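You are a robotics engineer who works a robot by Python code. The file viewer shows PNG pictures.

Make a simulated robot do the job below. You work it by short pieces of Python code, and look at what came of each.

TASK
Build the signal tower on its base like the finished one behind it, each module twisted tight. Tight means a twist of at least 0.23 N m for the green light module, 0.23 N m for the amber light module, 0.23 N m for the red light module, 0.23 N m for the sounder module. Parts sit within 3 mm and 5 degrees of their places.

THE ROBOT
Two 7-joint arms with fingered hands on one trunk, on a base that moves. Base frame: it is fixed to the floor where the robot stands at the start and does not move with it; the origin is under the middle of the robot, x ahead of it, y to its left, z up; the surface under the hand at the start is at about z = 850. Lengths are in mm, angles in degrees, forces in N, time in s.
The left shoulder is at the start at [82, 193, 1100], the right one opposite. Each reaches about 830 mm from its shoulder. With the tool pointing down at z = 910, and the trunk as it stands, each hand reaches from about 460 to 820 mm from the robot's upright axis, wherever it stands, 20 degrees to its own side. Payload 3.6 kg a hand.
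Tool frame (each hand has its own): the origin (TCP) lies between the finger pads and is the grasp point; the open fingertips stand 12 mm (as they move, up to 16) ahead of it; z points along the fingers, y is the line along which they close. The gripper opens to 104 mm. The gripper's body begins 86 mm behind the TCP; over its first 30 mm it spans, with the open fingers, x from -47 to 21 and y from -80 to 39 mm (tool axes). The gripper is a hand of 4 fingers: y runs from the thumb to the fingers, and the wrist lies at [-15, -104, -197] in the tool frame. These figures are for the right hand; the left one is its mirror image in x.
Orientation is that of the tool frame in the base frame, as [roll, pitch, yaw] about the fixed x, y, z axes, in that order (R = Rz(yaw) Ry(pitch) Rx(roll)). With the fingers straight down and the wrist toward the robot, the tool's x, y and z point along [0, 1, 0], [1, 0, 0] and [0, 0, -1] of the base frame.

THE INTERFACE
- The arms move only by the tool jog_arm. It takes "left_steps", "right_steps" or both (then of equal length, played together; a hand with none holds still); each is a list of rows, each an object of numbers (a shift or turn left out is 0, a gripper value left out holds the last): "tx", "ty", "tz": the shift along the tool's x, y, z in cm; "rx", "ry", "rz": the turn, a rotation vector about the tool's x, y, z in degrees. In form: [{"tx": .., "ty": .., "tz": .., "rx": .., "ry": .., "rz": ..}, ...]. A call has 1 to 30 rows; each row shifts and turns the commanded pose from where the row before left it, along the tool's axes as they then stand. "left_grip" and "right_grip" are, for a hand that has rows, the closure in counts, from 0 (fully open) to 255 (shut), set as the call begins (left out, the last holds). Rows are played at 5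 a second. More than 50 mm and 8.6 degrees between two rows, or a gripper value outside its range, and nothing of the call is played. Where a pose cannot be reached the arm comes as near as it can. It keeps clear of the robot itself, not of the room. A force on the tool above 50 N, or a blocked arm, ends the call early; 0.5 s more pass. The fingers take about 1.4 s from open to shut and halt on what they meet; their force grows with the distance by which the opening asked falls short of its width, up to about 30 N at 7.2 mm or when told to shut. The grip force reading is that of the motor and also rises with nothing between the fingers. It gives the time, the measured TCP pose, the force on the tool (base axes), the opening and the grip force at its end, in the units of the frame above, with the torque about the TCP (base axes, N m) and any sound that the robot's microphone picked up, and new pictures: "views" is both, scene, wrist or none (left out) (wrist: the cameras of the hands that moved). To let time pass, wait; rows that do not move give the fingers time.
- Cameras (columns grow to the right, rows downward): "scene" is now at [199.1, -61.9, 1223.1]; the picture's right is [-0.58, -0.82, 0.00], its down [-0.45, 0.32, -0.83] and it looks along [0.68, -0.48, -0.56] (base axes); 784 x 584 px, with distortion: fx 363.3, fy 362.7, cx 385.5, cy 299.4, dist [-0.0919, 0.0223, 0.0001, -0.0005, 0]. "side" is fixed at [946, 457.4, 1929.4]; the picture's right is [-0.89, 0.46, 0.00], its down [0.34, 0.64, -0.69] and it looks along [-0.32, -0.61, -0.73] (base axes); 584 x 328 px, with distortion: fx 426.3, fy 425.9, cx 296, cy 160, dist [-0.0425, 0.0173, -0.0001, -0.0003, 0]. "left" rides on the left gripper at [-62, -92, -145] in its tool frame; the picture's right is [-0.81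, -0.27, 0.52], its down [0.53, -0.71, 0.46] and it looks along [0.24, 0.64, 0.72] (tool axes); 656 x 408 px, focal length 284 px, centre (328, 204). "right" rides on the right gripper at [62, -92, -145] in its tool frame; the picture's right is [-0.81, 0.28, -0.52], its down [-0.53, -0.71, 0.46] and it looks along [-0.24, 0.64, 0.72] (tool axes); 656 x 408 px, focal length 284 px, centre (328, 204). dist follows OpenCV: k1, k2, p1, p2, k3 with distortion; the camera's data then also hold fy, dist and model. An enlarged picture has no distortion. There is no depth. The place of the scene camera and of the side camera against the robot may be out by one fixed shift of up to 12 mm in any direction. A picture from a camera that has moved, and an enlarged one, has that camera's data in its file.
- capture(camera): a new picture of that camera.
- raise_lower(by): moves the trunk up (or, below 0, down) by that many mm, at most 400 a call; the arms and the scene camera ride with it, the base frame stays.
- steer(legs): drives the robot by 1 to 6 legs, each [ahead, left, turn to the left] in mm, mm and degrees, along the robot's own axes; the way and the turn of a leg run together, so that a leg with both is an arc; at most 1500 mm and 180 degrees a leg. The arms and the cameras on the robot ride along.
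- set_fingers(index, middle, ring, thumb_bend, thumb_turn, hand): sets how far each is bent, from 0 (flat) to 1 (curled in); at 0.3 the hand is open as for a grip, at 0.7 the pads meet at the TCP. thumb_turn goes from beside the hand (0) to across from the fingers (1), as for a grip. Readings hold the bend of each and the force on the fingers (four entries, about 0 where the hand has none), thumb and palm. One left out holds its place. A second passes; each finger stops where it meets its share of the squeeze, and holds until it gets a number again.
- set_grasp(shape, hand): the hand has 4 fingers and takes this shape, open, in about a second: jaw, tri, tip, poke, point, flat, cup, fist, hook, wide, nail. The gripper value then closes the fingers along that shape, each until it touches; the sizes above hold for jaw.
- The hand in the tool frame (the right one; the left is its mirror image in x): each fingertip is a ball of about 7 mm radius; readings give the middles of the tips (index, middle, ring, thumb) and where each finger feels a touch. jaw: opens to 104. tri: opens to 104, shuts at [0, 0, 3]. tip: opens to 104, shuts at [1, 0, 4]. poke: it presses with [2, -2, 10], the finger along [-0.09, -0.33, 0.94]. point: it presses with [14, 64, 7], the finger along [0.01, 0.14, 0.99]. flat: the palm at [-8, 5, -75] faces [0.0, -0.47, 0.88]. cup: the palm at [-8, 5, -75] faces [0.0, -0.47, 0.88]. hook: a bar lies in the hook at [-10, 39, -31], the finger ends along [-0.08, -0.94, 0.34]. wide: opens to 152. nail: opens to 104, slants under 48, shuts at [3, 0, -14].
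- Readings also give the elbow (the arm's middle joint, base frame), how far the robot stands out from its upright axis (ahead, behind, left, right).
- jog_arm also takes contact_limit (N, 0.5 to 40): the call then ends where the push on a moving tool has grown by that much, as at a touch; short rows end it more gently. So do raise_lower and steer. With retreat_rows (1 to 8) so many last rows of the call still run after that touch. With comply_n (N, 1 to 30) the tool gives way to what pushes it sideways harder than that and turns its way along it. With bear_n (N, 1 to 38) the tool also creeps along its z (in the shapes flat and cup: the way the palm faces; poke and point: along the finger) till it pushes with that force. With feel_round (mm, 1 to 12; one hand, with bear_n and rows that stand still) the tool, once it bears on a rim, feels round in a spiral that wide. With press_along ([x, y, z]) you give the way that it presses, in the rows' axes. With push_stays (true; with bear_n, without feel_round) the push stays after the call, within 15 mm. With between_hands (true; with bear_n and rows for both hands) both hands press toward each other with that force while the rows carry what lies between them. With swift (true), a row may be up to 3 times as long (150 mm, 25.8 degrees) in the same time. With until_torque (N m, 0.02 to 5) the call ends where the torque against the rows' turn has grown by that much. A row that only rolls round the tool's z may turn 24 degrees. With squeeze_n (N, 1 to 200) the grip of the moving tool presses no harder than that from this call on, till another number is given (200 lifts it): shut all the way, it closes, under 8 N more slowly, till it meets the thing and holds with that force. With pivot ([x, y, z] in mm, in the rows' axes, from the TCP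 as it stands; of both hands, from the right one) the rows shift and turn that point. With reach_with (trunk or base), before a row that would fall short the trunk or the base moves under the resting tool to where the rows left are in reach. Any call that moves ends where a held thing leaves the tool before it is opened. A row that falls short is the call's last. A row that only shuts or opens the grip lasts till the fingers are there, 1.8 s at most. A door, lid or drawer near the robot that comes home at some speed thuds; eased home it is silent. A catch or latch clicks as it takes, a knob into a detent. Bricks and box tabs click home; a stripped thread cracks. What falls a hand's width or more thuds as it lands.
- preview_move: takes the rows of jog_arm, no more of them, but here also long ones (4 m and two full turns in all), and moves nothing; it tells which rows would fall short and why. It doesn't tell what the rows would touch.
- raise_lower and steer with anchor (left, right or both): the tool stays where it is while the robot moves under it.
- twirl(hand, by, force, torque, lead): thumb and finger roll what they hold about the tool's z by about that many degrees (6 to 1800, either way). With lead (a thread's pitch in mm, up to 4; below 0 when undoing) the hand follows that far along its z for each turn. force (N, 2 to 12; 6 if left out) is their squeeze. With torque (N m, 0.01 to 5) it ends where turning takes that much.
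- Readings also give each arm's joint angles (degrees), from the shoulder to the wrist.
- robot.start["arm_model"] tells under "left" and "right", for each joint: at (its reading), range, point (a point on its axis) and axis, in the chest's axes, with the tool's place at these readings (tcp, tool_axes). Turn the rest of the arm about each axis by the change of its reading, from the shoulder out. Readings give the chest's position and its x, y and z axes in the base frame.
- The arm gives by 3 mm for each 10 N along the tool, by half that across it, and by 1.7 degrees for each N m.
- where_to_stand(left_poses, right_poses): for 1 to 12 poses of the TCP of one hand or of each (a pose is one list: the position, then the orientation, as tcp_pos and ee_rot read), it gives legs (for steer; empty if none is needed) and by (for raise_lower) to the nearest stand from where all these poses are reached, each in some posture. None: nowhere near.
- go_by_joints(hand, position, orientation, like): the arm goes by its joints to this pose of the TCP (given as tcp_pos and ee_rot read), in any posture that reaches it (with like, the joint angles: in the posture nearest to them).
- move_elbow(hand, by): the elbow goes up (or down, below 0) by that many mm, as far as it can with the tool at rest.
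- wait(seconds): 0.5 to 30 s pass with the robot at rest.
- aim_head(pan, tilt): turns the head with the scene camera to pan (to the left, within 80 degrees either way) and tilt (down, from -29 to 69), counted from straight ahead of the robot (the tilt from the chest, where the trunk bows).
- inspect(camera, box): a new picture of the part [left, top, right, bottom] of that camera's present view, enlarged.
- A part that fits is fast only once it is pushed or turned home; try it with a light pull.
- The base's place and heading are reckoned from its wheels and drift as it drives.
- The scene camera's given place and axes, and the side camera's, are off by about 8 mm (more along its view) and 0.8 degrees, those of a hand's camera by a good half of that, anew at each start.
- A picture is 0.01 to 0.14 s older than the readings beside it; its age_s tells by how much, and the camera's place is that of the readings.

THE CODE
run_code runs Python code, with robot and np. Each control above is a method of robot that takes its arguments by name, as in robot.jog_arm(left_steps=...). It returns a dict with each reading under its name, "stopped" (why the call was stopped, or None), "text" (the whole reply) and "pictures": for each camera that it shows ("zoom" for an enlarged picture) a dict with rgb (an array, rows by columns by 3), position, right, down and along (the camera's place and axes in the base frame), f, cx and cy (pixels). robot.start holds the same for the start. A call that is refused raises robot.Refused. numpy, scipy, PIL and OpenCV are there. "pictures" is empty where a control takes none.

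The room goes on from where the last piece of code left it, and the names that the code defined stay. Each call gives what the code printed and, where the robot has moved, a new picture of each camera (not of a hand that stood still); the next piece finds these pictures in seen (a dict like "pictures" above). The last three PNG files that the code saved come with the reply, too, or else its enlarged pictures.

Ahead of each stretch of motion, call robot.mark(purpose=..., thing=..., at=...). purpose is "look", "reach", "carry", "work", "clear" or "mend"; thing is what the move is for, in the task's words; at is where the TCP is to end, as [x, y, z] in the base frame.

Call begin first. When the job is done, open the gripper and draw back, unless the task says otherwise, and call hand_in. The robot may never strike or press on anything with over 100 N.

Request:
begin()

```text
The code runs in /workdir/runs/start0.
t: 0.0
left_tcp_pos: [475.4, -94.8, 1125.1]
left_ee_rot: [179.9, 0.1, 90.0]
left_contact_force: [0.2, -0.7, -0.3]
left_torque: [0.01, 0.0, 0.01]
left_finger_gap: 103.6
left_grasp_force: 0.0
left_shape: jaw
left_bend: [0.3, 0.3, 0.3, 0.3, 0.97]
left_finger forces: [0.0, 0.2, 0.0, 0.0, 0.1, 0.0]
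left_fingertips: [[-5.6, 58.4, 3.4], [11.3, 59.5, 4.0], [28.3, 60.0, 0.1], [-0.4, -59.3, 1.8]]
left_joint angles: [136.9, 2.0, -63.1, 93.1, 66.4, -115.2, 80.3]
left_elbow: [382.5, 175.0, 1190.8]
right_tcp_pos: [280.6, -396.2, 1154.2]
right_ee_rot: [-180.0, 0.0, 90.0]
right_contact_force: [-0.5, 0.7, 0.0]
right_torque: [0.0, -0.02, 0.03]
right_finger_gap: 103.7
right_grasp_force: 0.1
right_shape: jaw
right_bend: [0.3, 0.3, 0.3, 0.3, 0.97]
right_finger forces: [0.0, 0.0, 0.0, 0.1, 0.0, 0.1]
right_fingertips: [[5.7, 57.8, 2.9], [-11.1, 58.9, 4.0], [-27.9, 59.9, 0.5], [0.1, -59.2, 1.4]]
right_joint angles: [-19.8, 82.8, 119.3, 121.2, 106.5, -115.2, 27.7]
right_elbow: [63.5, -503.1, 1103.3]
trunk travel left (down, up): [-332.0, 205.0]
robot x, y, heading: [-1.4, -0.3, 0.1]
stands out: [552.0, 278.0, 260.0, 570.0]
chest position: [64.5, 1.0, 1111.2]
chest axes: [[0.8421, 0.0, -0.5394], [0.0, 1.0, 0.0], [0.5394, 0.0, 0.8421]]
head pan, tilt: [-35.2, 33.8]
at 0 s; pictures: scene, right, left, side
```

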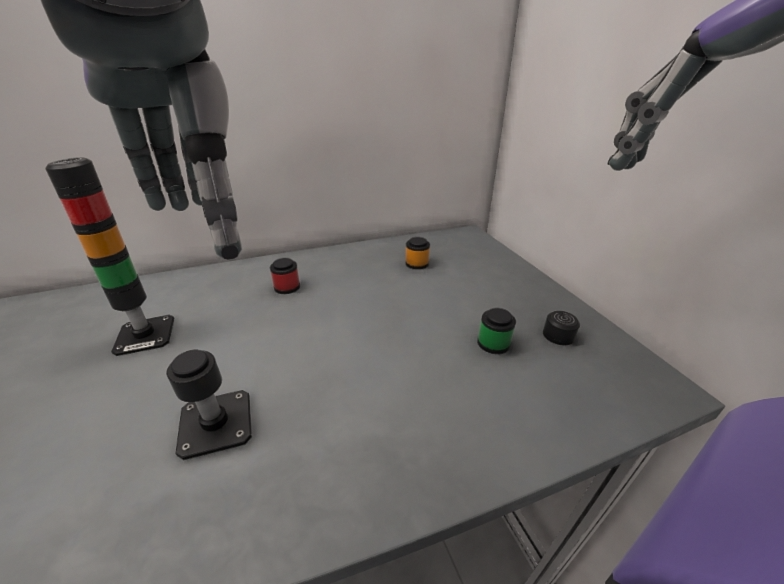

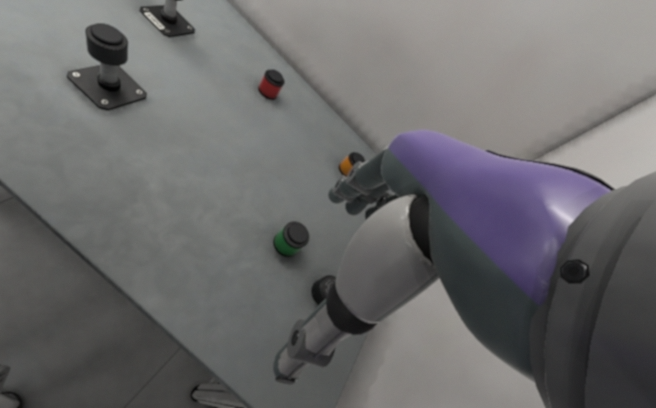

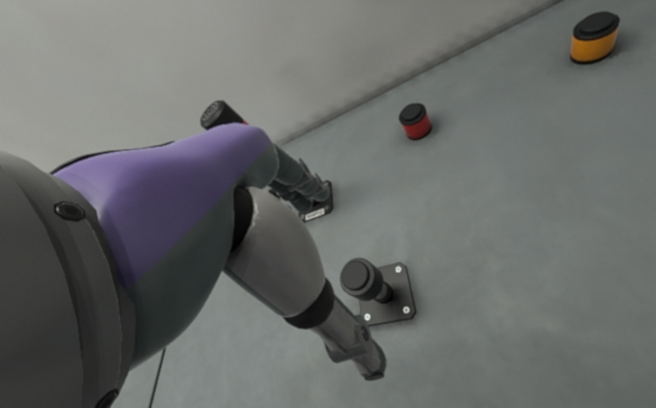

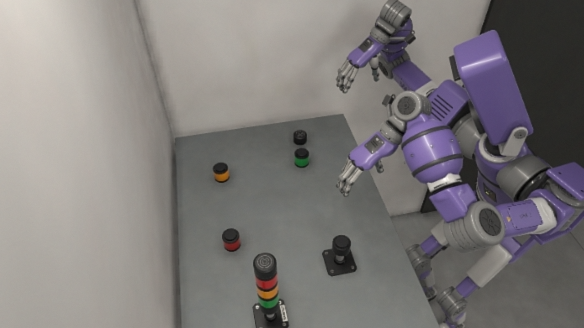

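```python
import numpy as np, cv2, json
from PIL import Image
S=robot.start
print(S.keys())
for k,v in S['pictures'].items():
    print(k,{a:(b if a!='rgb' else b.shape) for a,b in v.items()})
print(S['arm_model'])
def save(p,name):
    Image.fromarray(np.asarray(p['rgb']).astype(np.uint8)).save(name)
z1=robot.inspect(camera='scene',box=[30,140,210,370])['pictures']['zoom']
z2=robot.inspect(camera='scene',box=[140,335,280,470])['pictures']['zoom']
z3=robot.inspect(camera='scene',box=[465,285,595,370])['pictures']['zoom']
print({a:(b if a!='rgb' else b.shape) for a,b in z1.items()})
```

```text
dict_keys(['stopped', 'text', 't', 'left_tcp_pos', 'left_ee_rot', 'left_contact_force', 'left_torque', 'left_finger_gap', 'left_grasp_force', 'left_shape', 'left_bend', 'left_finger forces', 'left_fingertips', 'left_joint angles', 'left_elbow', 'right_tcp_pos', 'right_ee_rot', 'right_contact_force', 'right_torque', 'right_finger_gap', 'right_grasp_force', 'right_shape', 'right_bend', 'right_finger forces', 'right_fingertips', 'right_joint angles', 'right_elbow', 'trunk travel left (down, up)', 'robot x, y, heading', 'stands out', 'chest position', 'chest axes', 'head pan, tilt', 'pictures', 'arm_model'])
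scene {'position': array([ 199.1,  -61.9, 1223.1]), 'right': array([-0.576 , -0.8175,  0.    ]), 'down': array([-0.4544,  0.3201, -0.8313]), 'along': array([ 0.6796, -0.4788, -0.5558]), 'f': 363.3, 'cx': 385.5, 'cy': 299.4, 'fy': 362.7, 'dist': array([-0.0919,  0.0223,  0.0001, -0.0005,  0.    ]), 'model': 'radial', 'age_s': 0.023, 'rgb': (584, 784, 3)}
right {'position': array([ 188.9, -333.1, 1299.5]), 'right': array([ 0.2743, -0.8114,  0.5162]), 'down': array([-0.7129, -0.5319, -0.4572]), 'along': array([ 0.6455, -0.2426, -0.7242]), 'f': 283.5, 'cx': 328.0, 'cy': 204.0, 'age_s': 0.033, 'rgb': (408, 656, 3)}
left {'position': array([ 383.7, -155.4, 1271.4]), 'right': array([-0.2752, -0.8097, -0.5184]), 'down': array([-0.7136,  0.5334, -0.4543]), 'along': array([ 0.6443,  0.2448, -0.7246]), 'f': 283.5, 'cx': 328.0, 'cy': 204.0, 'age_s': 0.033, 'rgb': (408, 656, 3)}
side {'position': array([ 946. ,  457.4, 1929.4]), 'right': array([-0.8862,  0.4633,  0.    ]), 'down': array([ 0.3361,  0.6429, -0.6883]), 'along': array([-0.3189, -0.6099, -0.7255]), 'f': 426.3, 'cx': 296.0, 'cy': 160.0, 'fy': 425.9, 'dist': array([-0.0425,  0.0173, -0.0001, -0.0003,  0.    ]), 'model': 'radial', 'age_s': 0.044, 'rgb': (328, 584, 3)}
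{'left': {'at': [136.94, 2.0, -63.15, 93.12, 66.35, -115.17, 80.31], 'range': [[-66.0, 170.0], [-23.0, 147.0], [-147.0, 147.0], [2.0, 144.0], [-164.0, 164.0], [-115.0, 115.0], [-172.0, 172.0]], 'point': [[20.0, 124.6, 0.0], [20.0, 192.6, 0.0], [83.9, 195.9, 68.3], [223.9, 177.5, 237.5], [211.4, 94.9, 286.1], [143.8, -79.9, 343.0], [195.3, -79.9, 323.9]], 'axis': [[0.0, -1.0, 0.0], [-0.7306, 0.0, 0.6828], [-0.6824, -0.0348, -0.7302], [0.6626, -0.4514, -0.5977], [0.3455, 0.8922, -0.2909], [-0.3431, -0.1685, -0.9241], [-0.9375, -0.0002, 0.3481]], 'slides': [False, False, False, False, False, False, False], 'tcp': [338.1, -94.8, 233.3], 'tool_axes': [[-0.0002, 1.0, -0.0001], [0.8422, 0.0003, 0.5392], [0.5392, 0.0, -0.8422]]}, 'right': {'at': [-19.82, 82.81, 119.26, 121.24, 106.5, -115.17, 27.72], 'range': [[-66.0, 170.0], [-23.0, 147.0], [-147.0, 147.0], [2.0, 144.0], [-164.0, 164.0], [-115.0, 115.0], [-172.0, 172.0]], 'point': [[20.0, -124.6, 0.0], [20.0, -192.6, 0.0], [16.0, -285.5, -11.0], [1.9, -505.3, -8.2], [-12.7, -492.9, 86.6], [-36.3, -410.4, 262.6], [15.3, -410.4, 243.5]], 'axis': [[0.0, -1.0, 0.0], [-0.9408, 0.0, 0.3391], [-0.0424, -0.9921, -0.1177], [-0.9851, 0.0612, -0.1604], [-0.1202, 0.4212, 0.899], [0.1623, -0.885, 0.4364], [0.9376, 0.0004, -0.3478]], 'slides': [False, False, False, False, False, False, False], 'tcp': [158.0, -395.3, 152.9], 'tool_axes': [[-0.0006, 1.0, -0.0003], [0.842, 0.0007, 0.5394], [0.5394, 0.0, -0.842]]}}
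{'position': array([ 199.1,  -61.9, 1223.1]), 'right': array([-0.576 , -0.8175,  0.    ]), 'down': array([-0.4544,  0.3201, -0.8313]), 'along': array([ 0.6796, -0.4788, -0.5558]), 'f': 847.8, 'cx': 1042.6, 'cy': 406.3, 'age_s': 0.023, 'rgb': (585, 784, 3)}
at 0 s; pictures: 002_zoom.png, 003_zoom.png, 004_zoom.png
```

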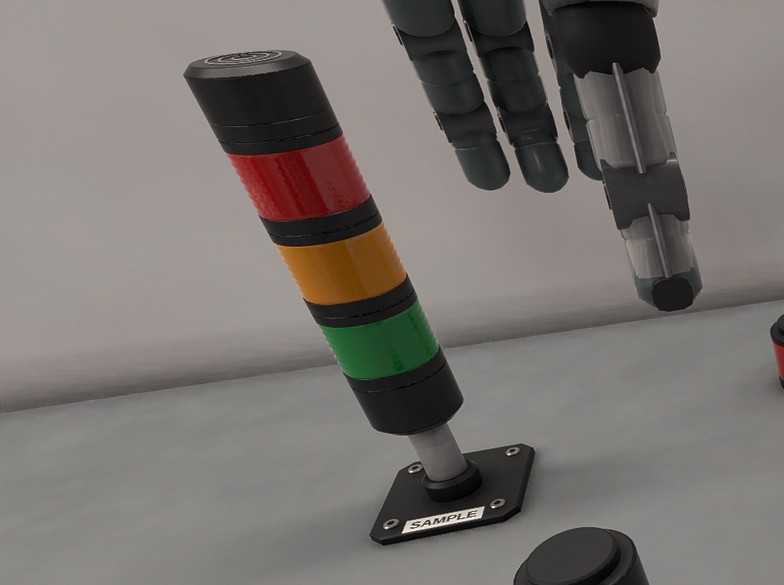

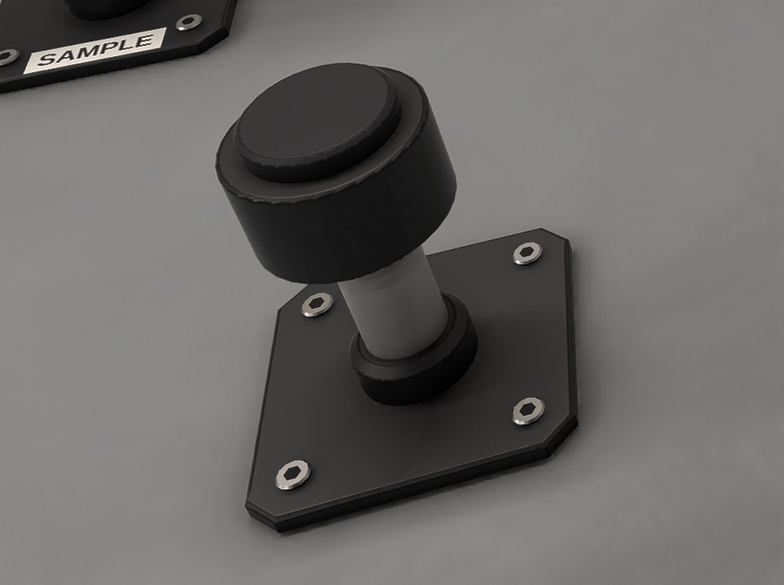

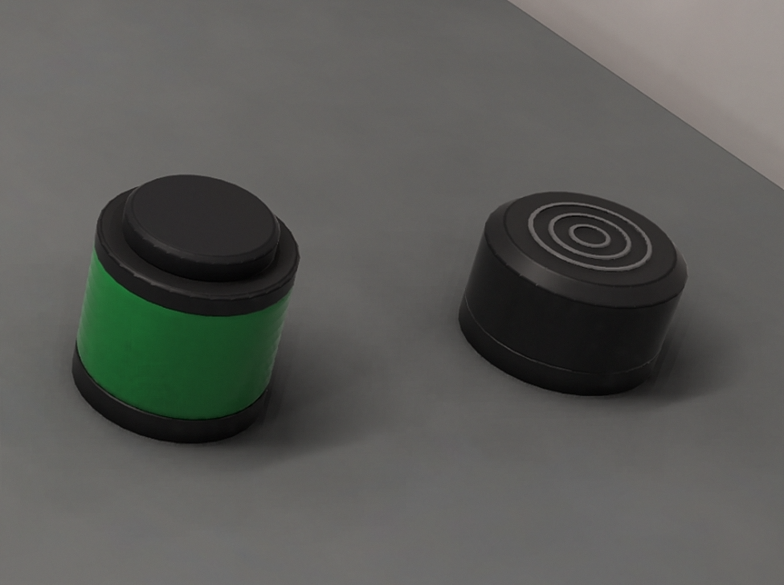

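```python
Z={}
Z['sample']=z1;Z['base']=z2;Z['gs']=z3
Z['red']=robot.inspect(camera='scene',box=[240,245,330,305])['pictures']['zoom']
Z['amber']=robot.inspect(camera='scene',box=[375,225,465,285])['pictures']['zoom']
Z['side1']=robot.inspect(camera='side',box=[210,220,370,328])['pictures']['zoom']
```

```text
at 0 s; pictures: 005_zoom.png, 006_zoom.png, 007_zoom.png
```

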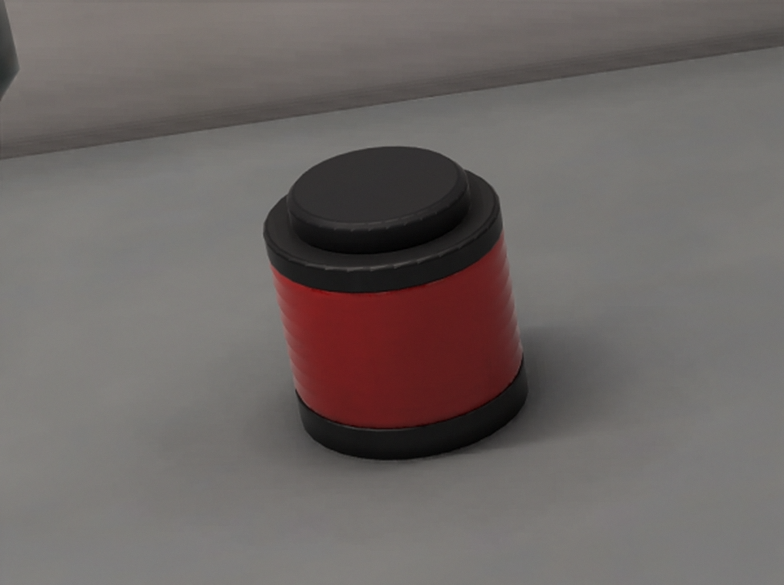

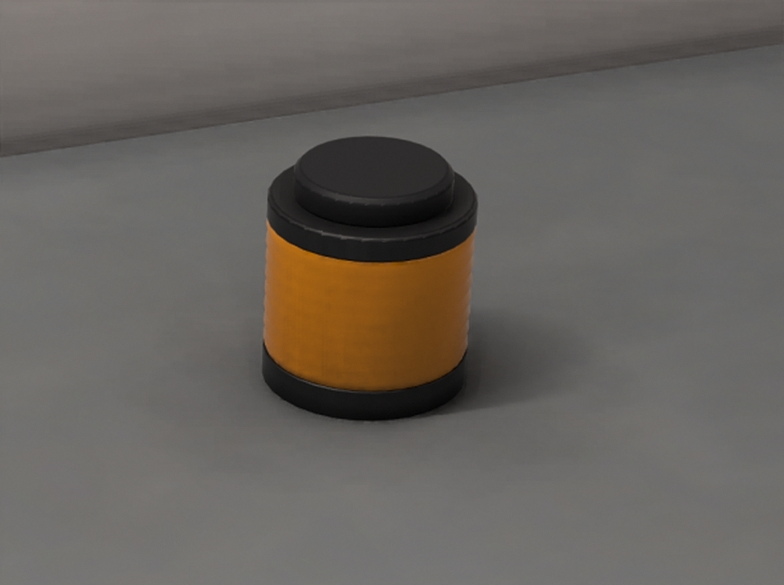

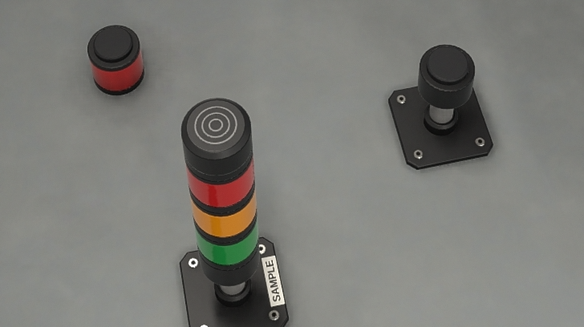

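```python
Z['side2']=robot.inspect(camera='side',box=[200,110,330,200])['pictures']['zoom']
Z['lbase']=robot.inspect(camera='left',box=[320,240,440,340])['pictures']['zoom']
Z['rgs']=robot.inspect(camera='right',box=[240,205,380,315])['pictures']['zoom']
```

```text
at 0 s; pictures: 008_zoom.png, 009_zoom.png, 010_zoom.png
```

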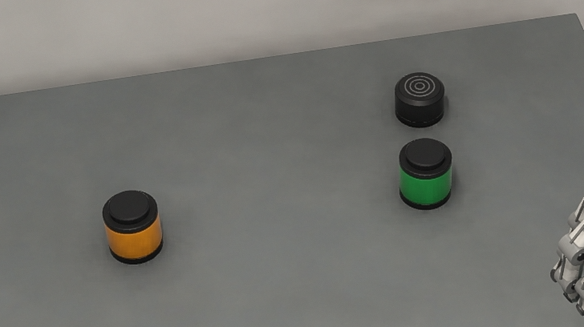

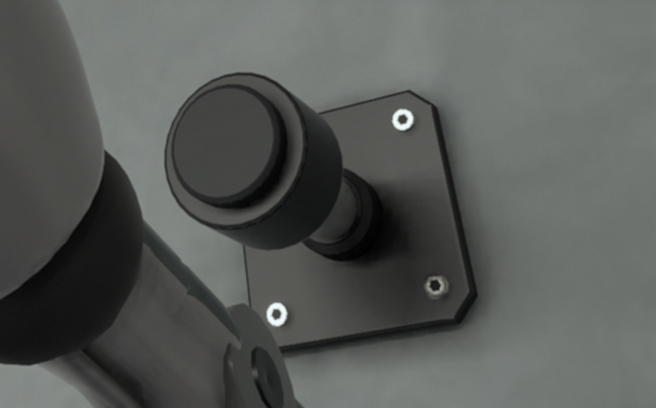

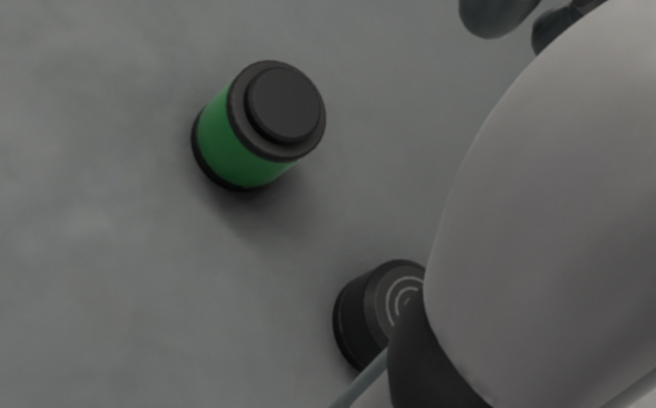

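```python
Z['rbase']=robot.inspect(camera='right',box=[50,10,200,120])['pictures']['zoom']
Z['lred']=robot.inspect(camera='left',box=[370,90,470,155])['pictures']['zoom']
Z['lamber']=robot.inspect(camera='left',box=[545,5,645,75])['pictures']['zoom']
```

```text
at 0 s; pictures: 011_zoom.png, 012_zoom.png, 013_zoom.png
```

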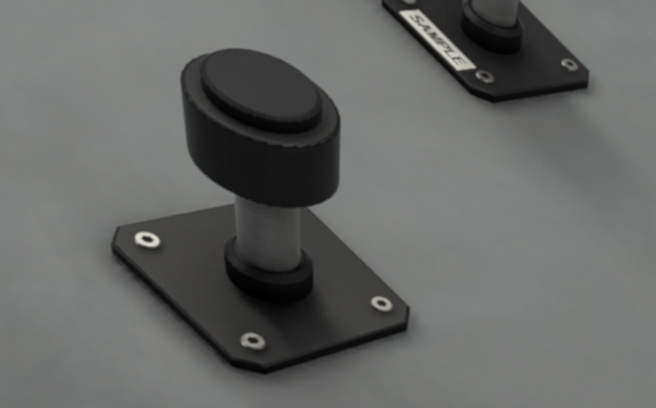

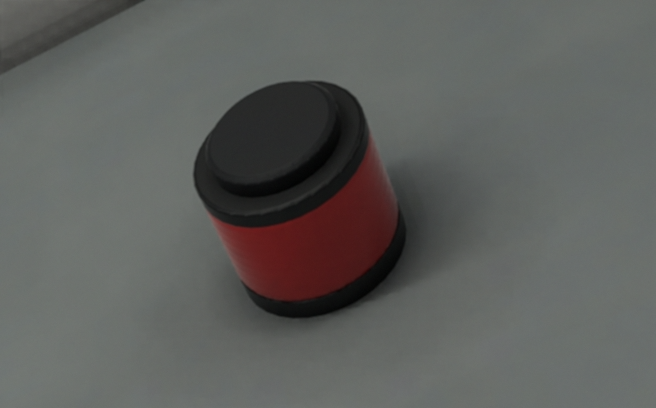

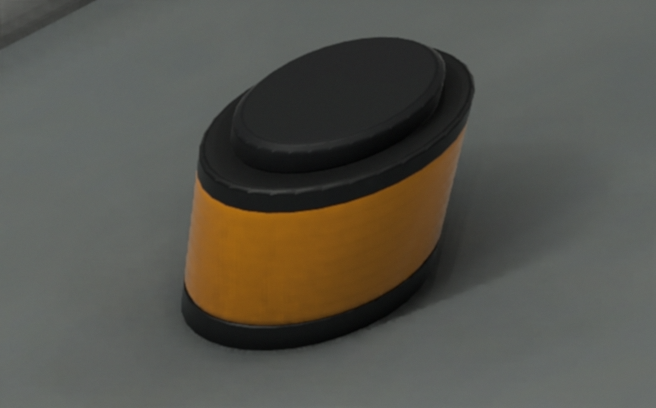

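```python
Z['rred']=robot.inspect(camera='right',box=[220,55,320,115])['pictures']['zoom']
Z['sbase']=robot.inspect(camera='side',box=[295,225,390,282])['pictures']['zoom']
Z['sgs']=robot.inspect(camera='side',box=[255,120,350,175])['pictures']['zoom']
```

```text
at 0 s; pictures: 014_zoom.png, 015_zoom.png, 016_zoom.png
```

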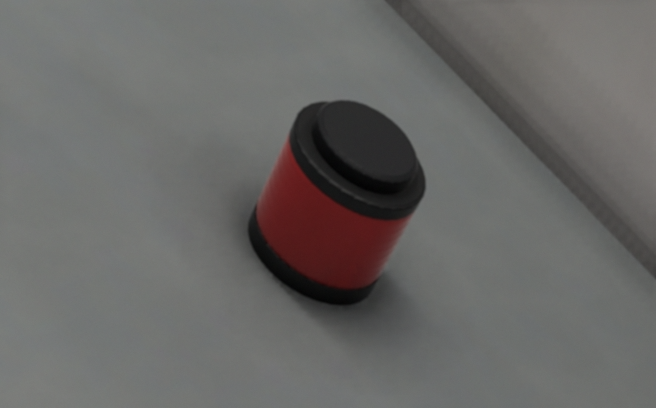

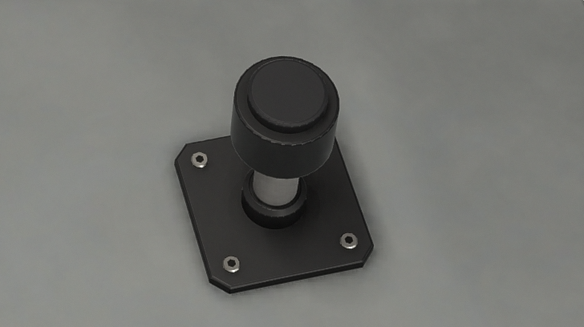

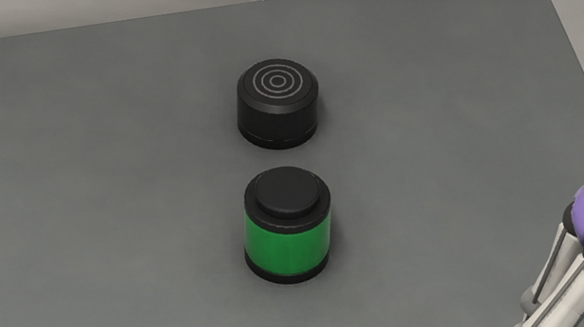

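```python
from scipy.optimize import least_squares
from scipy.spatial.transform import Rotation as Rot
camof={'base':'scene','gs':'scene','red':'scene','amber':'scene','sample':'scene','side1':'side','side2':'side','sbase':'side','sgs':'side','lbase':'left','lred':'left','lamber':'left','rbase':'right','rgs':'right','rred':'right'}
obs=[('base','T',314,112),('lbase','T',225,143),('rbase','T',261,85),('sbase','T',288,89),
('base','A',317,303),('base','B',527,253),('base','C',527,410),('base','D',293,474),
('lbase','B',402,119),('lbase','C',435,286),('lbase','D',276,314),
('rbase','D',147,239),('rbase','C',252,340),('rbase','B',381,303),
('sbase','B',199,160),('sbase','A',231,264),('sbase','D',348,241),
('gs','G',202,216),('rgs','G',284,103),('sgs','G',288,188),
('gs','S',589,236),('sgs','S',277,80),
('red','R',377,184),('lred','R',272,132),('rred','R',367,140),('side1','R',113,43),
('amber','Am',374,167),('lamber','Am',339,93),('side2','Am',129,206),
('sample','ST',243,59),('side1','ST',216,125)]
def camRt(p,d=None):
    R=np.array([p['right'],p['down'],p['along']],float); t=np.array(p['position'],float)
    if d is not None:
        t=t+R.T@d[:3]; R=Rot.from_rotvec(np.radians(d[3:])).as_matrix()@R
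    return R,t
def proj(p,X,d=None):
    R,t=camRt(p,d); Y=(np.atleast_2d(X)-t)@R.T
    x=Y[:,0]/Y[:,2]; y=Y[:,1]/Y[:,2]
    if 'dist' in p:
        k1,k2,p1,p2,k3=p['dist']; r2=x*x+y*y; g=1+k1*r2+k2*r2**2+k3*r2**3
        x,y=x*g+2*p1*x*y+p2*(r2+2*x*x), y*g+p1*(r2+2*y*y)+2*p2*x*y
    return np.stack([p['f']*x+p['cx'],p.get('fy',p['f'])*y+p['cy']],1)
names=sorted(set(o[1] for o in obs)); cams=['scene','side','left','right']
def tri(os_):
    A=np.zeros((3,3));b=np.zeros(3)
    for p,u,v,d in os_:
        R,t=camRt(p,d); r=R.T@np.array([(u-p['cx'])/p['f'],(v-p['cy'])/p['f'],1]); r/=np.linalg.norm(r)
        M=np.eye(3)-np.outer(r,r);A+=M;b+=M@t
    return np.linalg.solve(A,b)
X0={n:tri([(Z[o[0]],o[2],o[3],None) for o in obs if o[1]==n]) for n in names}
for n in names: print(n,X0[n].round(1))
sig={'scene':[8,8,10,.6,.6,.6],'side':[8,8,10,.6,.6,.6],'left':[3,3,4,.35,.35,.35],'right':[3,3,4,.35,.35,.35]}
def res(x):
    D={c:x[6*i:6*i+6] for i,c in enumerate(cams)}; P={n:x[24+3*i:27+3*i] for i,n in enumerate(names)}
    r=[]
    for z,n,u,v in obs: r+=list((proj(Z[z],P[n],D[camof[z]])[0]-[u,v])/1.5)
    for c in cams: r+=list(D[c]/sig[c])
    r+=[(P['G'][2]-P['R'][2])/.3,(P['G'][2]-P['Am'][2])/.3]+[(P['A'][2]-P[k][2])/.2 for k in 'BCD']
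    m=(P['A']+P['B']+P['C']+P['D'])/4; r+=list((m-P['T'])[:2]/.4)
    return np.array(r)
x0=np.concatenate([np.zeros(24)]+[X0[n] for n in names])
s=least_squares(res,x0); x=s.x
D={c:x[6*i:6*i+6] for i,c in enumerate(cams)}; P={n:x[24+3*i:27+3*i] for i,n in enumerate(names)}
print(s.cost); 
for c in cams: print(c,D[c].round(2))
for n in names: print(n,P[n].round(1))
print((s.fun[:2*len(obs)]*1.5).round(1))
C=np.linalg.inv(s.jac.T@s.jac); print(np.sqrt(np.diag(C))[24:].round(1))
```

```text
A [585.1 -24.4 856.6]
Am [ 725.2 -506.9  901.1]
B [565.4 -81.7 855.4]
C [499.2 -69.8 868.8]
D [523.6  -7.2 855.5]
G [ 453.4 -438.3  903.3]
R [ 793.  -240.5  901.6]
S [ 405.9 -544.9  881.5]
ST [ 790.8   10.7 1130.1]
T [543.6 -45.5 953.6]
7.544663400669641
scene [-0.86  5.99  5.28  0.19  0.45  0.16]
side [ 2.96  2.7   3.07 -0.35  0.07 -0.22]
left [-0.88  0.45  0.44 -0.25  0.   -0.02]
right [ 1.92 -0.03 -0.85  0.02 -0.35  0.06]
A [580.4 -25.1 856.1]
Am [ 723.3 -504.2  901.9]
B [564.3 -82.7 856.1]
C [506.3 -66.6 856.1]
D [522.6  -8.7 856.1]
G [ 453.9 -439.4  902. ]
R [ 791.9 -241.   902.1]
S [ 405.9 -541.3  881.7]
ST [ 786.2   10.3 1124.9]
T [543.2 -46.  952.9]
[ 1.2 -0.1 -1.2  0.6  0.1 -1.2 -0.4  2.1  0.1  0.1 -0.7 -0.9  0.1  0.4
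 -0.9  0.   0.6  0.3  0.  -0.5  1.1 -0.7  0.2  0.7 -0.1  0.5 -0.1  0.4
  0.4 -0.7 -0.  -0.5  0.8 -0.4  0.1  0.6 -0.1 -0.1 -1.  -0.1  0.2 -0.2
  0.   0.5  0.3  0.6 -0.7 -0.4  0.2 -0.1  0.1 -0.7 -0.5 -0.8  0.4  0.4
  0.3 -0.9 -0.   0.1 -0.1 -0.1]
[3.4 3.  4.6 4.6 4.1 4.6 3.3 2.7 4.6 3.  2.7 4.6 3.1 3.  4.6 3.  3.4 4.6
 4.9 2.9 4.6 3.1 4.5 5.  4.6 3.3 3.3 3.1 2.8 4. ]
at 0 s; pictures: none, as the robot has not moved
```

```python
def circ(c,r,z,n=120):
    a=np.linspace(0,2*np.pi,n); return np.stack([c[0]+r*np.cos(a),c[1]+r*np.sin(a),np.full(n,z)],1)
def overlay(p,circs,d,name,sc=1.5,gain=1.6):
    im=np.clip(np.asarray(p['rgb']).astype(float)*gain,0,255).astype(np.uint8)
    im=cv2.resize(im,None,fx=sc,fy=sc,interpolation=cv2.INTER_CUBIC)
    for c in circs:
        uv=(proj(p,c,d)+0.5)*sc-0.5
        for q in uv[::2]:
            if np.all(np.abs(q)<1e4): cv2.circle(im,(int(round(q[0])),int(round(q[1]))),1,(0,255,255),-1)
    Image.fromarray(im).save(name)
def mod(c,z0,h=45,hs=7,R=25,rs=19):
    return [circ(c,R,z0),circ(c,R,z0+h),circ(c,rs,z0+h),circ(c,rs-1,z0+h+hs)]
overlay(Z['gs'],mod(P['G'],850)+[circ(P['S'],25,850),circ(P['S'],25,878),circ(P['S'],21,881.7)],D['scene'],'o1.png')
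overlay(Z['base'],[circ(P['T'],25,946),circ(P['T'],25,918),circ(P['T'],19,946),circ(P['T'],18,953)],D['scene'],'o2.png')
overlay(Z['sample'],[circ(P['ST'],25,z) for z in (918,946,991,1036,1081,1110)]+[circ(P['ST'],21,1125),circ(P['ST'],15,856)],D['scene'],'o3.png')
```

```text
at 0 s; pictures: o1.png, o2.png, o3.png
```

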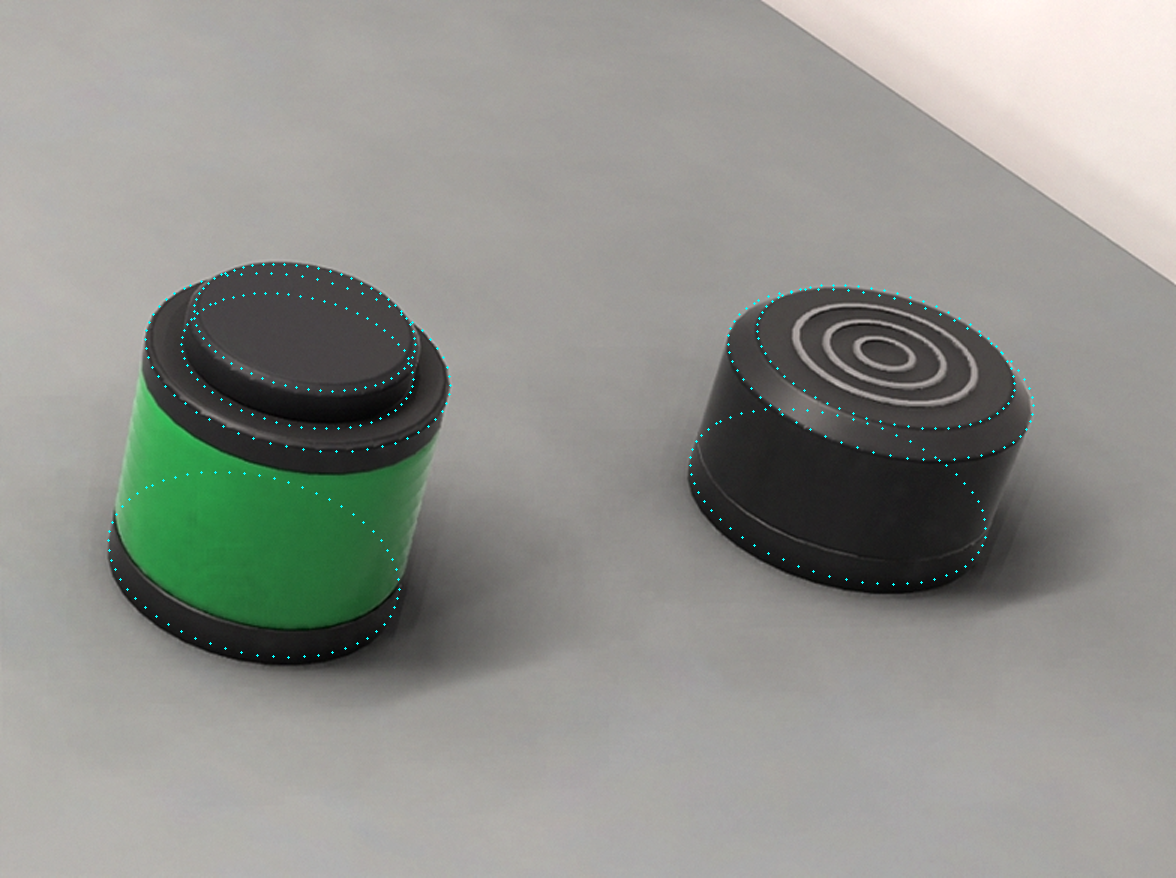

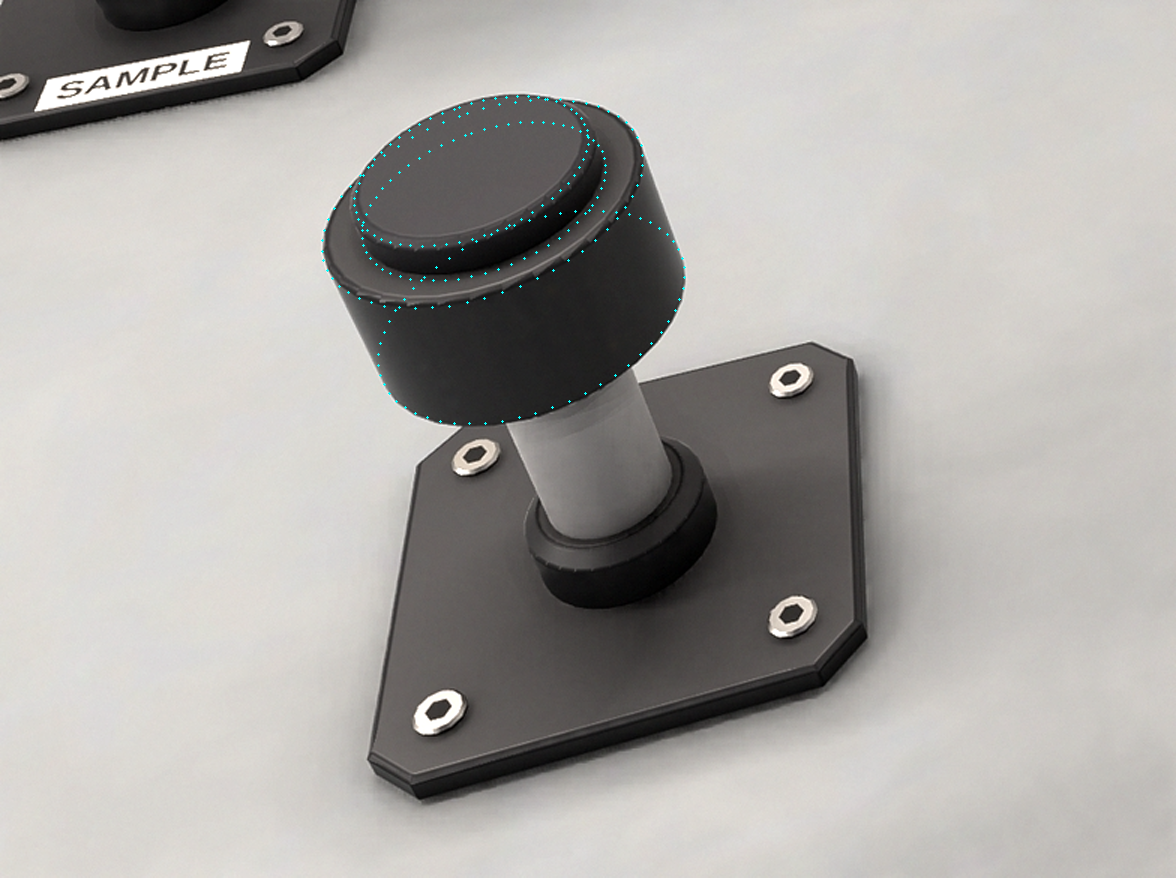

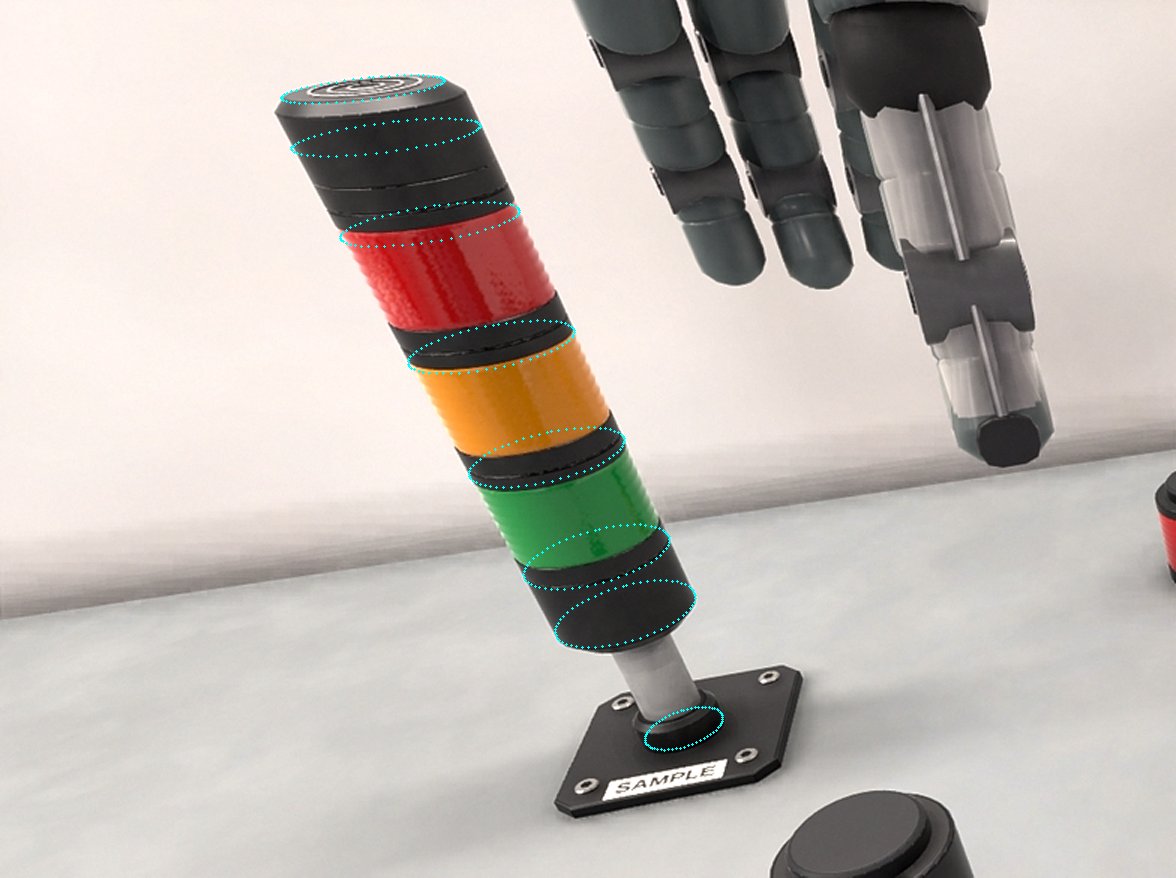

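```python
def backproj(p,u,v,z,d=None):
    R,t=camRt(p,d)
    if 'dist' in p:
        K=np.array([[p['f'],0,p['cx']],[0,p['fy'],p['cy']],[0,0,1.]])
        xy=cv2.undistortPoints(np.array([[[u,v]]],float),K,np.array(p['dist'],float))[0,0]
    else: xy=[(u-p['cx'])/p['f'],(v-p['cy'])/p['f']]
    r=R.T@np.array([xy[0],xy[1],1]); return t+r*(z-t[2])/r[2]
sp=S['pictures']['scene']
for uv in [(724,405),(476,224),(320,576),(0,298)]: print('table',backproj(sp,*uv,848,D['scene']).round(0))
pl={'G':[454,-439,888,180,0,60],'Am':[723,-504,888,180,0,64],'R':[792,-241,888,180,0,86],'S':[406,-541,880,180,0,50],
 'pG':[543,-46,987,180,0,130],'pG2':[543,-46,987,180,0,70],'pS':[543,-46,1145,180,0,130],'pS2':[543,-46,1122,180,0,70]}
for k,v in pl.items():
    print(k,robot.where_to_stand(right_poses=[v])['text'])
print(robot.where_to_stand(right_poses=list(pl.values()))['text'])
```

```text
table [ 184. -598.  848.]
table [ 807. -773.  848.]
table [327. -79. 848.]
table [1092.  255.  848.]
G legs: []
by: 0.0
Am legs: [[150.0, 0.0, 0.0]]
by: 0.0
R legs: [[150.0, 0.0, 0.0]]
by: 0.0
S legs: []
by: 0.0
pG legs: []
by: 100.0
pG2 legs: []
by: 100.0
pS legs: [[0.0, 75.0, 0.0]]
by: 0.0
pS2 legs: []
by: 200.0
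legs: [[150.0, 0.0, 0.0]]
by: 100.0
at 0 s; pictures: scene, side
```

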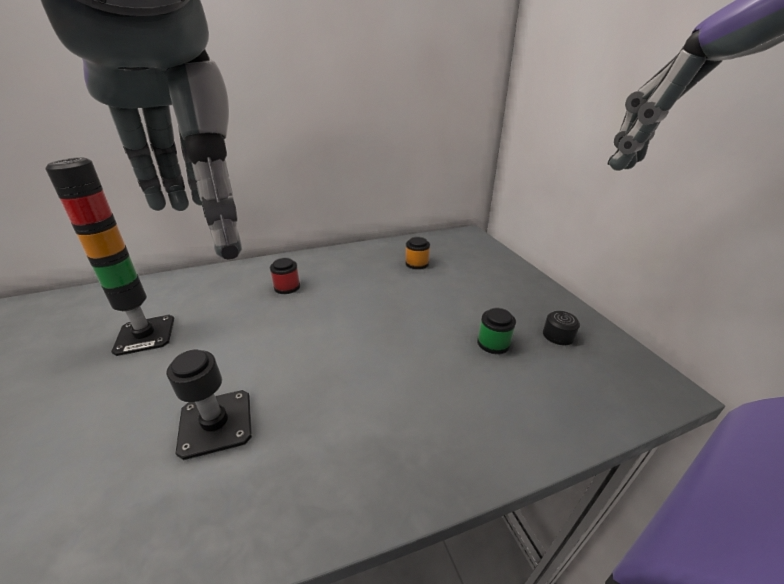

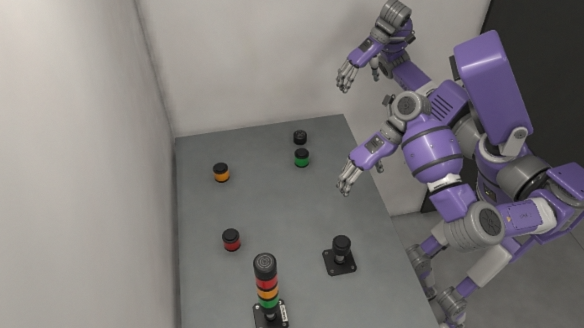

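```python
zz=robot.inspect(camera='side',box=[340,120,584,328])['pictures']['zoom']
zz2=robot.inspect(camera='right',box=[0,200,330,408])['pictures']['zoom']
AM=S['arm_model']
def fk(h,q,cp,ca):
    m=AM[h]; T=np.eye(4); pts=[]
    for i in range(7):
        a=np.array(m['axis'][i]);a=a/np.linalg.norm(a);p=np.array(m['point'][i]);
        pts.append(T[:3,:3]@p+T[:3,3])
        R=Rot.from_rotvec(a*np.radians(q[i]-m['at'][i])).as_matrix()
        Ti=np.eye(4);Ti[:3,:3]=R;Ti[:3,3]=p-R@p; T=T@Ti
    pos=T[:3,:3]@np.array(m['tcp'])+T[:3,3]; R=T[:3,:3]@np.array(m['tool_axes']).T
    Cc=np.array(ca).T
    return Cc@pos+cp, Cc@R, [Cc@p+cp for p in pts]
cp=np.array(S['chest position']);ca=np.array(S['chest axes'])
for h in ('left','right'):
    p,R,pts=fk(h,S[h+'_joint angles'],cp,ca); print(p.round(1),R.round(2),np.round(pts))
```

```text
[ 474.9  -93.7 1125.2] [[-0.  1. -0.]
 [ 1.  0. -0.]
 [-0. -0. -1.]] [[  81.  126. 1100.]
 [  81.  194. 1100.]
 [ 172.  197. 1123.]
 [ 381.  179. 1190.]
 [ 397.   96. 1238.]
 [ 371.  -79. 1323.]
 [ 404.  -79. 1279.]]
[ 279.9 -394.5 1155. ] [[-0.  1.  0.]
 [ 1.  0.  0.]
 [ 0.  0. -1.]] [[  81. -124. 1100.]
 [  81. -192. 1100.]
 [  72. -284. 1093.]
 [  62. -504. 1103.]
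 [ 100. -492. 1191.]
 [ 175. -410. 1352.]
 [ 208. -410. 1308.]]
at 0 s; pictures: 027_zoom.png, 028_zoom.png
```

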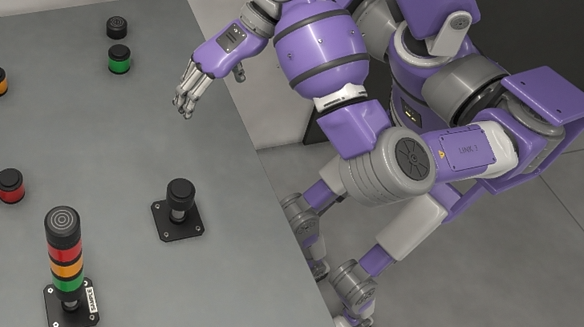

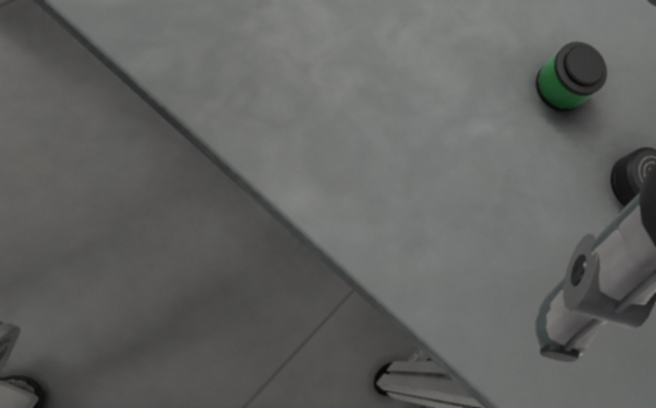

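```python
def Rtool(yaw,roll=180,pitch=0): return Rot.from_euler('xyz',[roll,pitch,yaw],degrees=True).as_matrix()
def fkJ(h,q,cp,ca):
    m=AM[h]; Rr=np.eye(3);tt=np.zeros(3); pts=[];axs=[]
    for i in range(7):
        a=np.array(m['axis'][i]);a=a/np.linalg.norm(a);p=np.array(m['point'][i])
        pts.append(Rr@p+tt);axs.append(Rr@a)
        R=cv2.Rodrigues(a*np.radians(q[i]-m['at'][i]))[0]
        tt=Rr@(p-R@p)+tt; Rr=Rr@R
    pos=Rr@np.array(m['tcp'])+tt; R=Rr@np.array(m['tool_axes']).T
    Cc=np.array(ca).T
    pos=Cc@pos+cp;R=Cc@R;pts=np.array(pts)@Cc.T+cp;axs=np.array(axs)@Cc.T
    J=np.vstack([np.cross(axs,pos-pts).T,axs.T*200])
    return pos,R,pts,J
def ik(h,pos,R,q0,cp,ca,it=60,center=0.0):
    rg=np.array(AM[h]['range']);q=np.array(q0,float);mid=rg.mean(1);hw=(rg[:,1]-rg[:,0])/2
    for k in range(it):
        p,Rc,pts,J=fkJ(h,q,cp,ca)
        e=np.concatenate([pos-p,200*cv2.Rodrigues(R@Rc.T)[0].ravel()])
        Ji=J.T@np.linalg.inv(J@J.T+100*np.eye(6))
        dq=Ji@e
        if center and k<it-8:
            g=-((q-mid)/hw)**3*center; dq+= (np.eye(7)-np.linalg.pinv(J)@J)@g
        dq=np.degrees(dq); dq*=min(1,15/max(1e-9,np.abs(dq).max()))
        q=np.clip(q+dq,rg[:,0],rg[:,1])
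        if not center and np.linalg.norm(e)<0.1: break
    p,Rc,pts,J=fkJ(h,q,cp,ca)
    e=np.concatenate([pos-p,200*cv2.Rodrigues(R@Rc.T)[0].ravel()])
    return q,np.linalg.norm(e),pts
qr=np.array(S['right_joint angles'])
def standchest(bx,by_,hd,cp=cp,ca=ca):
    Rz=Rot.from_euler('z',hd,degrees=True).as_matrix(); return Rz@cp+[bx,by_,0],(Rz@ca.T).T
for st in [(0,0,0),(80,0,0),(50,0,15)]:
    c1,a1=standchest(*st); print('stand',st)
    for k,(x,y,z,yaws) in {'G':(454,-439,888,[60,90]),'Am':(723,-504,888,[60,80]),'R':(792,-241,888,[86,100]),'S':(406,-541,880,[50,80]),'pG':(543,-46,987,[60,90,120,150,170]),'pS':(543,-46,1130,[60,90,120,150,170])}.items():
        for yw in yaws:
            q,e,pts=ik('right',np.array([x,y,z]),Rtool(yw),qr,c1,a1,center=0.3)
            print(k,yw,q.round(0),round(e,1),'elbow',pts[3].round(0))
```

```text
stand (0, 0, 0)
G 60 [  5.  81.  30. 121.  53. -76.  59.] 0.0 elbow [  87. -502. 1056.]
G 90 [  4.  74.  37. 114.  71. -67.  15.] 0.0 elbow [  69. -496. 1028.]
Am 60 [-58. 147.  76.   7.  99. -50.   9.] 38.0 elbow [ 358. -338. 1089.]
Am 80 [-60. 147.  85.   2. 110. -52. -24.] 30.9 elbow [ 358. -337. 1086.]
R 86 [-55. 147.  74.  33.  92. -49.  21.] 155.3 elbow [ 358. -338. 1106.]
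R 100 [-57. 147.  79.  21. 107. -49.  -9.] 192.9 elbow [ 359. -338. 1095.]
S 50 [ -4.  67.  48. 114.  50. -79.  45.] 0.0 elbow [  35. -487. 1007.]
S 80 [ -2.  64.  52. 105.  70. -72.   4.] 0.0 elbow [  29. -481.  993.]
pG 60 [-31. 147.  75. 106.  77. -92. 111.] 83.3 elbow [ 334. -338. 1214.]
pG 90 [-26. 147.  68. 111.  76. -69.  84.] 22.0 elbow [ 323. -339. 1235.]
pG 120 [-24. 144.  64. 109.  87. -48.  47.] 0.0 elbow [ 312. -354. 1237.]
pG 150 [-31. 141.  70.  99. 113. -47.  -6.] 0.0 elbow [ 319. -366. 1205.]
pG 170 [-37. 143.  76.  89. 127. -57. -36.] 0.0 elbow [ 335. -356. 1185.]
pS 60 [-16. 147.  77.  93.  92. -96.  97.] 100.5 elbow [ 294. -338. 1279.]
pS 90 [-13. 147.  74.  97.  95. -77.  68.] 39.9 elbow [ 285. -338. 1288.]
pS 120 [-14. 147.  73.  95. 107. -63.  32.] 0.0 elbow [ 289. -340. 1282.]
pS 150 [-22. 146.  80.  85. 124. -66. -10.] 0.0 elbow [ 308. -344. 1253.]
pS 170 [-28. 147.  84.  75. 133. -75. -34.] 16.3 elbow [ 324. -337. 1236.]
stand (80, 0, 0)
G 60 [-10.  63.  53. 135.  52. -85.  49.] 0.0 elbow [  91. -480. 1000.]
G 90 [ -8.  58.  57. 126.  71. -76.   9.] 0.0 elbow [  79. -470.  982.]
Am 60 [-33. 125.  42.  65.  89. -42.  45.] 0.0 elbow [ 347. -437. 1161.]
Am 80 [-38. 121.  50.  59. 107. -39.   7.] 0.0 elbow [ 339. -446. 1143.]
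R 86 [-42. 145.  57.  69.  85. -44.  45.] 0.0 elbow [ 425. -350. 1157.]
R 100 [-44. 143.  60.  65.  97. -40.  20.] 0.0 elbow [ 422. -359. 1148.]
S 50 [-14.  52.  64. 124.  52. -83.  36.] 0.0 elbow [  48. -455.  974.]
S 80 [-11.  51.  67. 115.  72. -78.  -3.] 0.0 elbow [  47. -451.  967.]
pG 60 [-25. 147.  74. 122.  83. -94. 124.] 60.9 elbow [ 400. -338. 1240.]
pG 90 [-18. 147.  66. 128.  77. -71.  98.] 7.3 elbow [ 383. -339. 1266.]
pG 120 [-17. 140.  61. 127.  81. -50.  62.] 0.0 elbow [ 363. -374. 1256.]
pG 150 [-22. 135.  64. 119. 106. -43.   9.] 0.0 elbow [ 364. -394. 1227.]
pG 170 [-30. 135.  71. 111. 123. -50. -24.] 0.0 elbow [ 379. -392. 1204.]
pS 60 [ -7. 147.  76. 107. 101. -96. 106.] 64.9 elbow [ 342. -338. 1310.]
pS 90 [ -2. 147.  71. 113. 101. -76.  78.] 11.1 elbow [ 327. -338. 1322.]
pS 120 [ -5. 141.  72. 112. 108. -63.  43.] 0.0 elbow [ 328. -367. 1300.]
pS 150 [-14. 138.  77. 105. 124. -62.   2.] 0.0 elbow [ 348. -380. 1267.]
pS 170 [-20. 140.  81.  97. 134. -68. -24.] 0.0 elbow [ 368. -372. 1251.]
stand (50, 0, 15)
G 60 [-19.  45.  72. 133.  52. -87.  39.] 0.0 elbow [  93. -436.  970.]
G 90 [-17.  43.  76. 123.  72. -80.   1.] 0.0 elbow [  89. -430.  961.]
Am 60 [-16. 107.  27.  64.  87. -44.  40.] 0.0 elbow [ 346. -424. 1150.]
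Am 80 [-22. 104.  36.  58. 107. -41.   2.] 0.0 elbow [ 341. -429. 1135.]
R 86 [-32. 127.  43.  73.  86. -41.  45.] 0.0 elbow [ 426. -343. 1169.]
R 100 [-35. 125.  48.  70.  99. -38.  19.] 0.0 elbow [ 422. -352. 1158.]
S 50 [-21.  38.  80. 120.  53. -83.  28.] 0.0 elbow [  60. -418.  960.]
S 80 [-20.  39.  84. 110.  74. -80. -10.] 0.0 elbow [  63. -420.  960.]
pG 60 [ -9. 144.  53. 127.  87. -86. 125.] 0.0 elbow [ 404. -274. 1288.]
pG 90 [ -6. 132.  50. 133.  77. -71.  97.] 0.0 elbow [ 383. -333. 1266.]
pG 120 [ -2. 122.  45. 132.  81. -54.  59.] 0.0 elbow [ 361. -378. 1238.]
pG 150 [ -8. 116.  49. 123. 104. -47.   8.] 0.0 elbow [ 361. -395. 1208.]
pG 170 [-16. 116.  56. 115. 122. -52. -25.] 0.0 elbow [ 375. -389. 1194.]
pS 60 [  8. 146.  55. 112. 104. -92. 105.] 0.0 elbow [ 344. -278. 1341.]
pS 90 [  9. 135.  56. 118. 100. -79.  77.] 0.0 elbow [ 336. -331. 1313.]
pS 120 [  7. 126.  58. 117. 106. -68.  43.] 0.0 elbow [ 338. -369. 1276.]
pS 150 [ -2. 121.  64. 109. 121. -66.   3.] 0.0 elbow [ 355. -378. 1246.]
pS 170 [ -9. 122.  69. 101. 132. -71. -22.] 0.0 elbow [ 373. -369. 1236.]
at 0 s; pictures: none, as the robot has not moved
```

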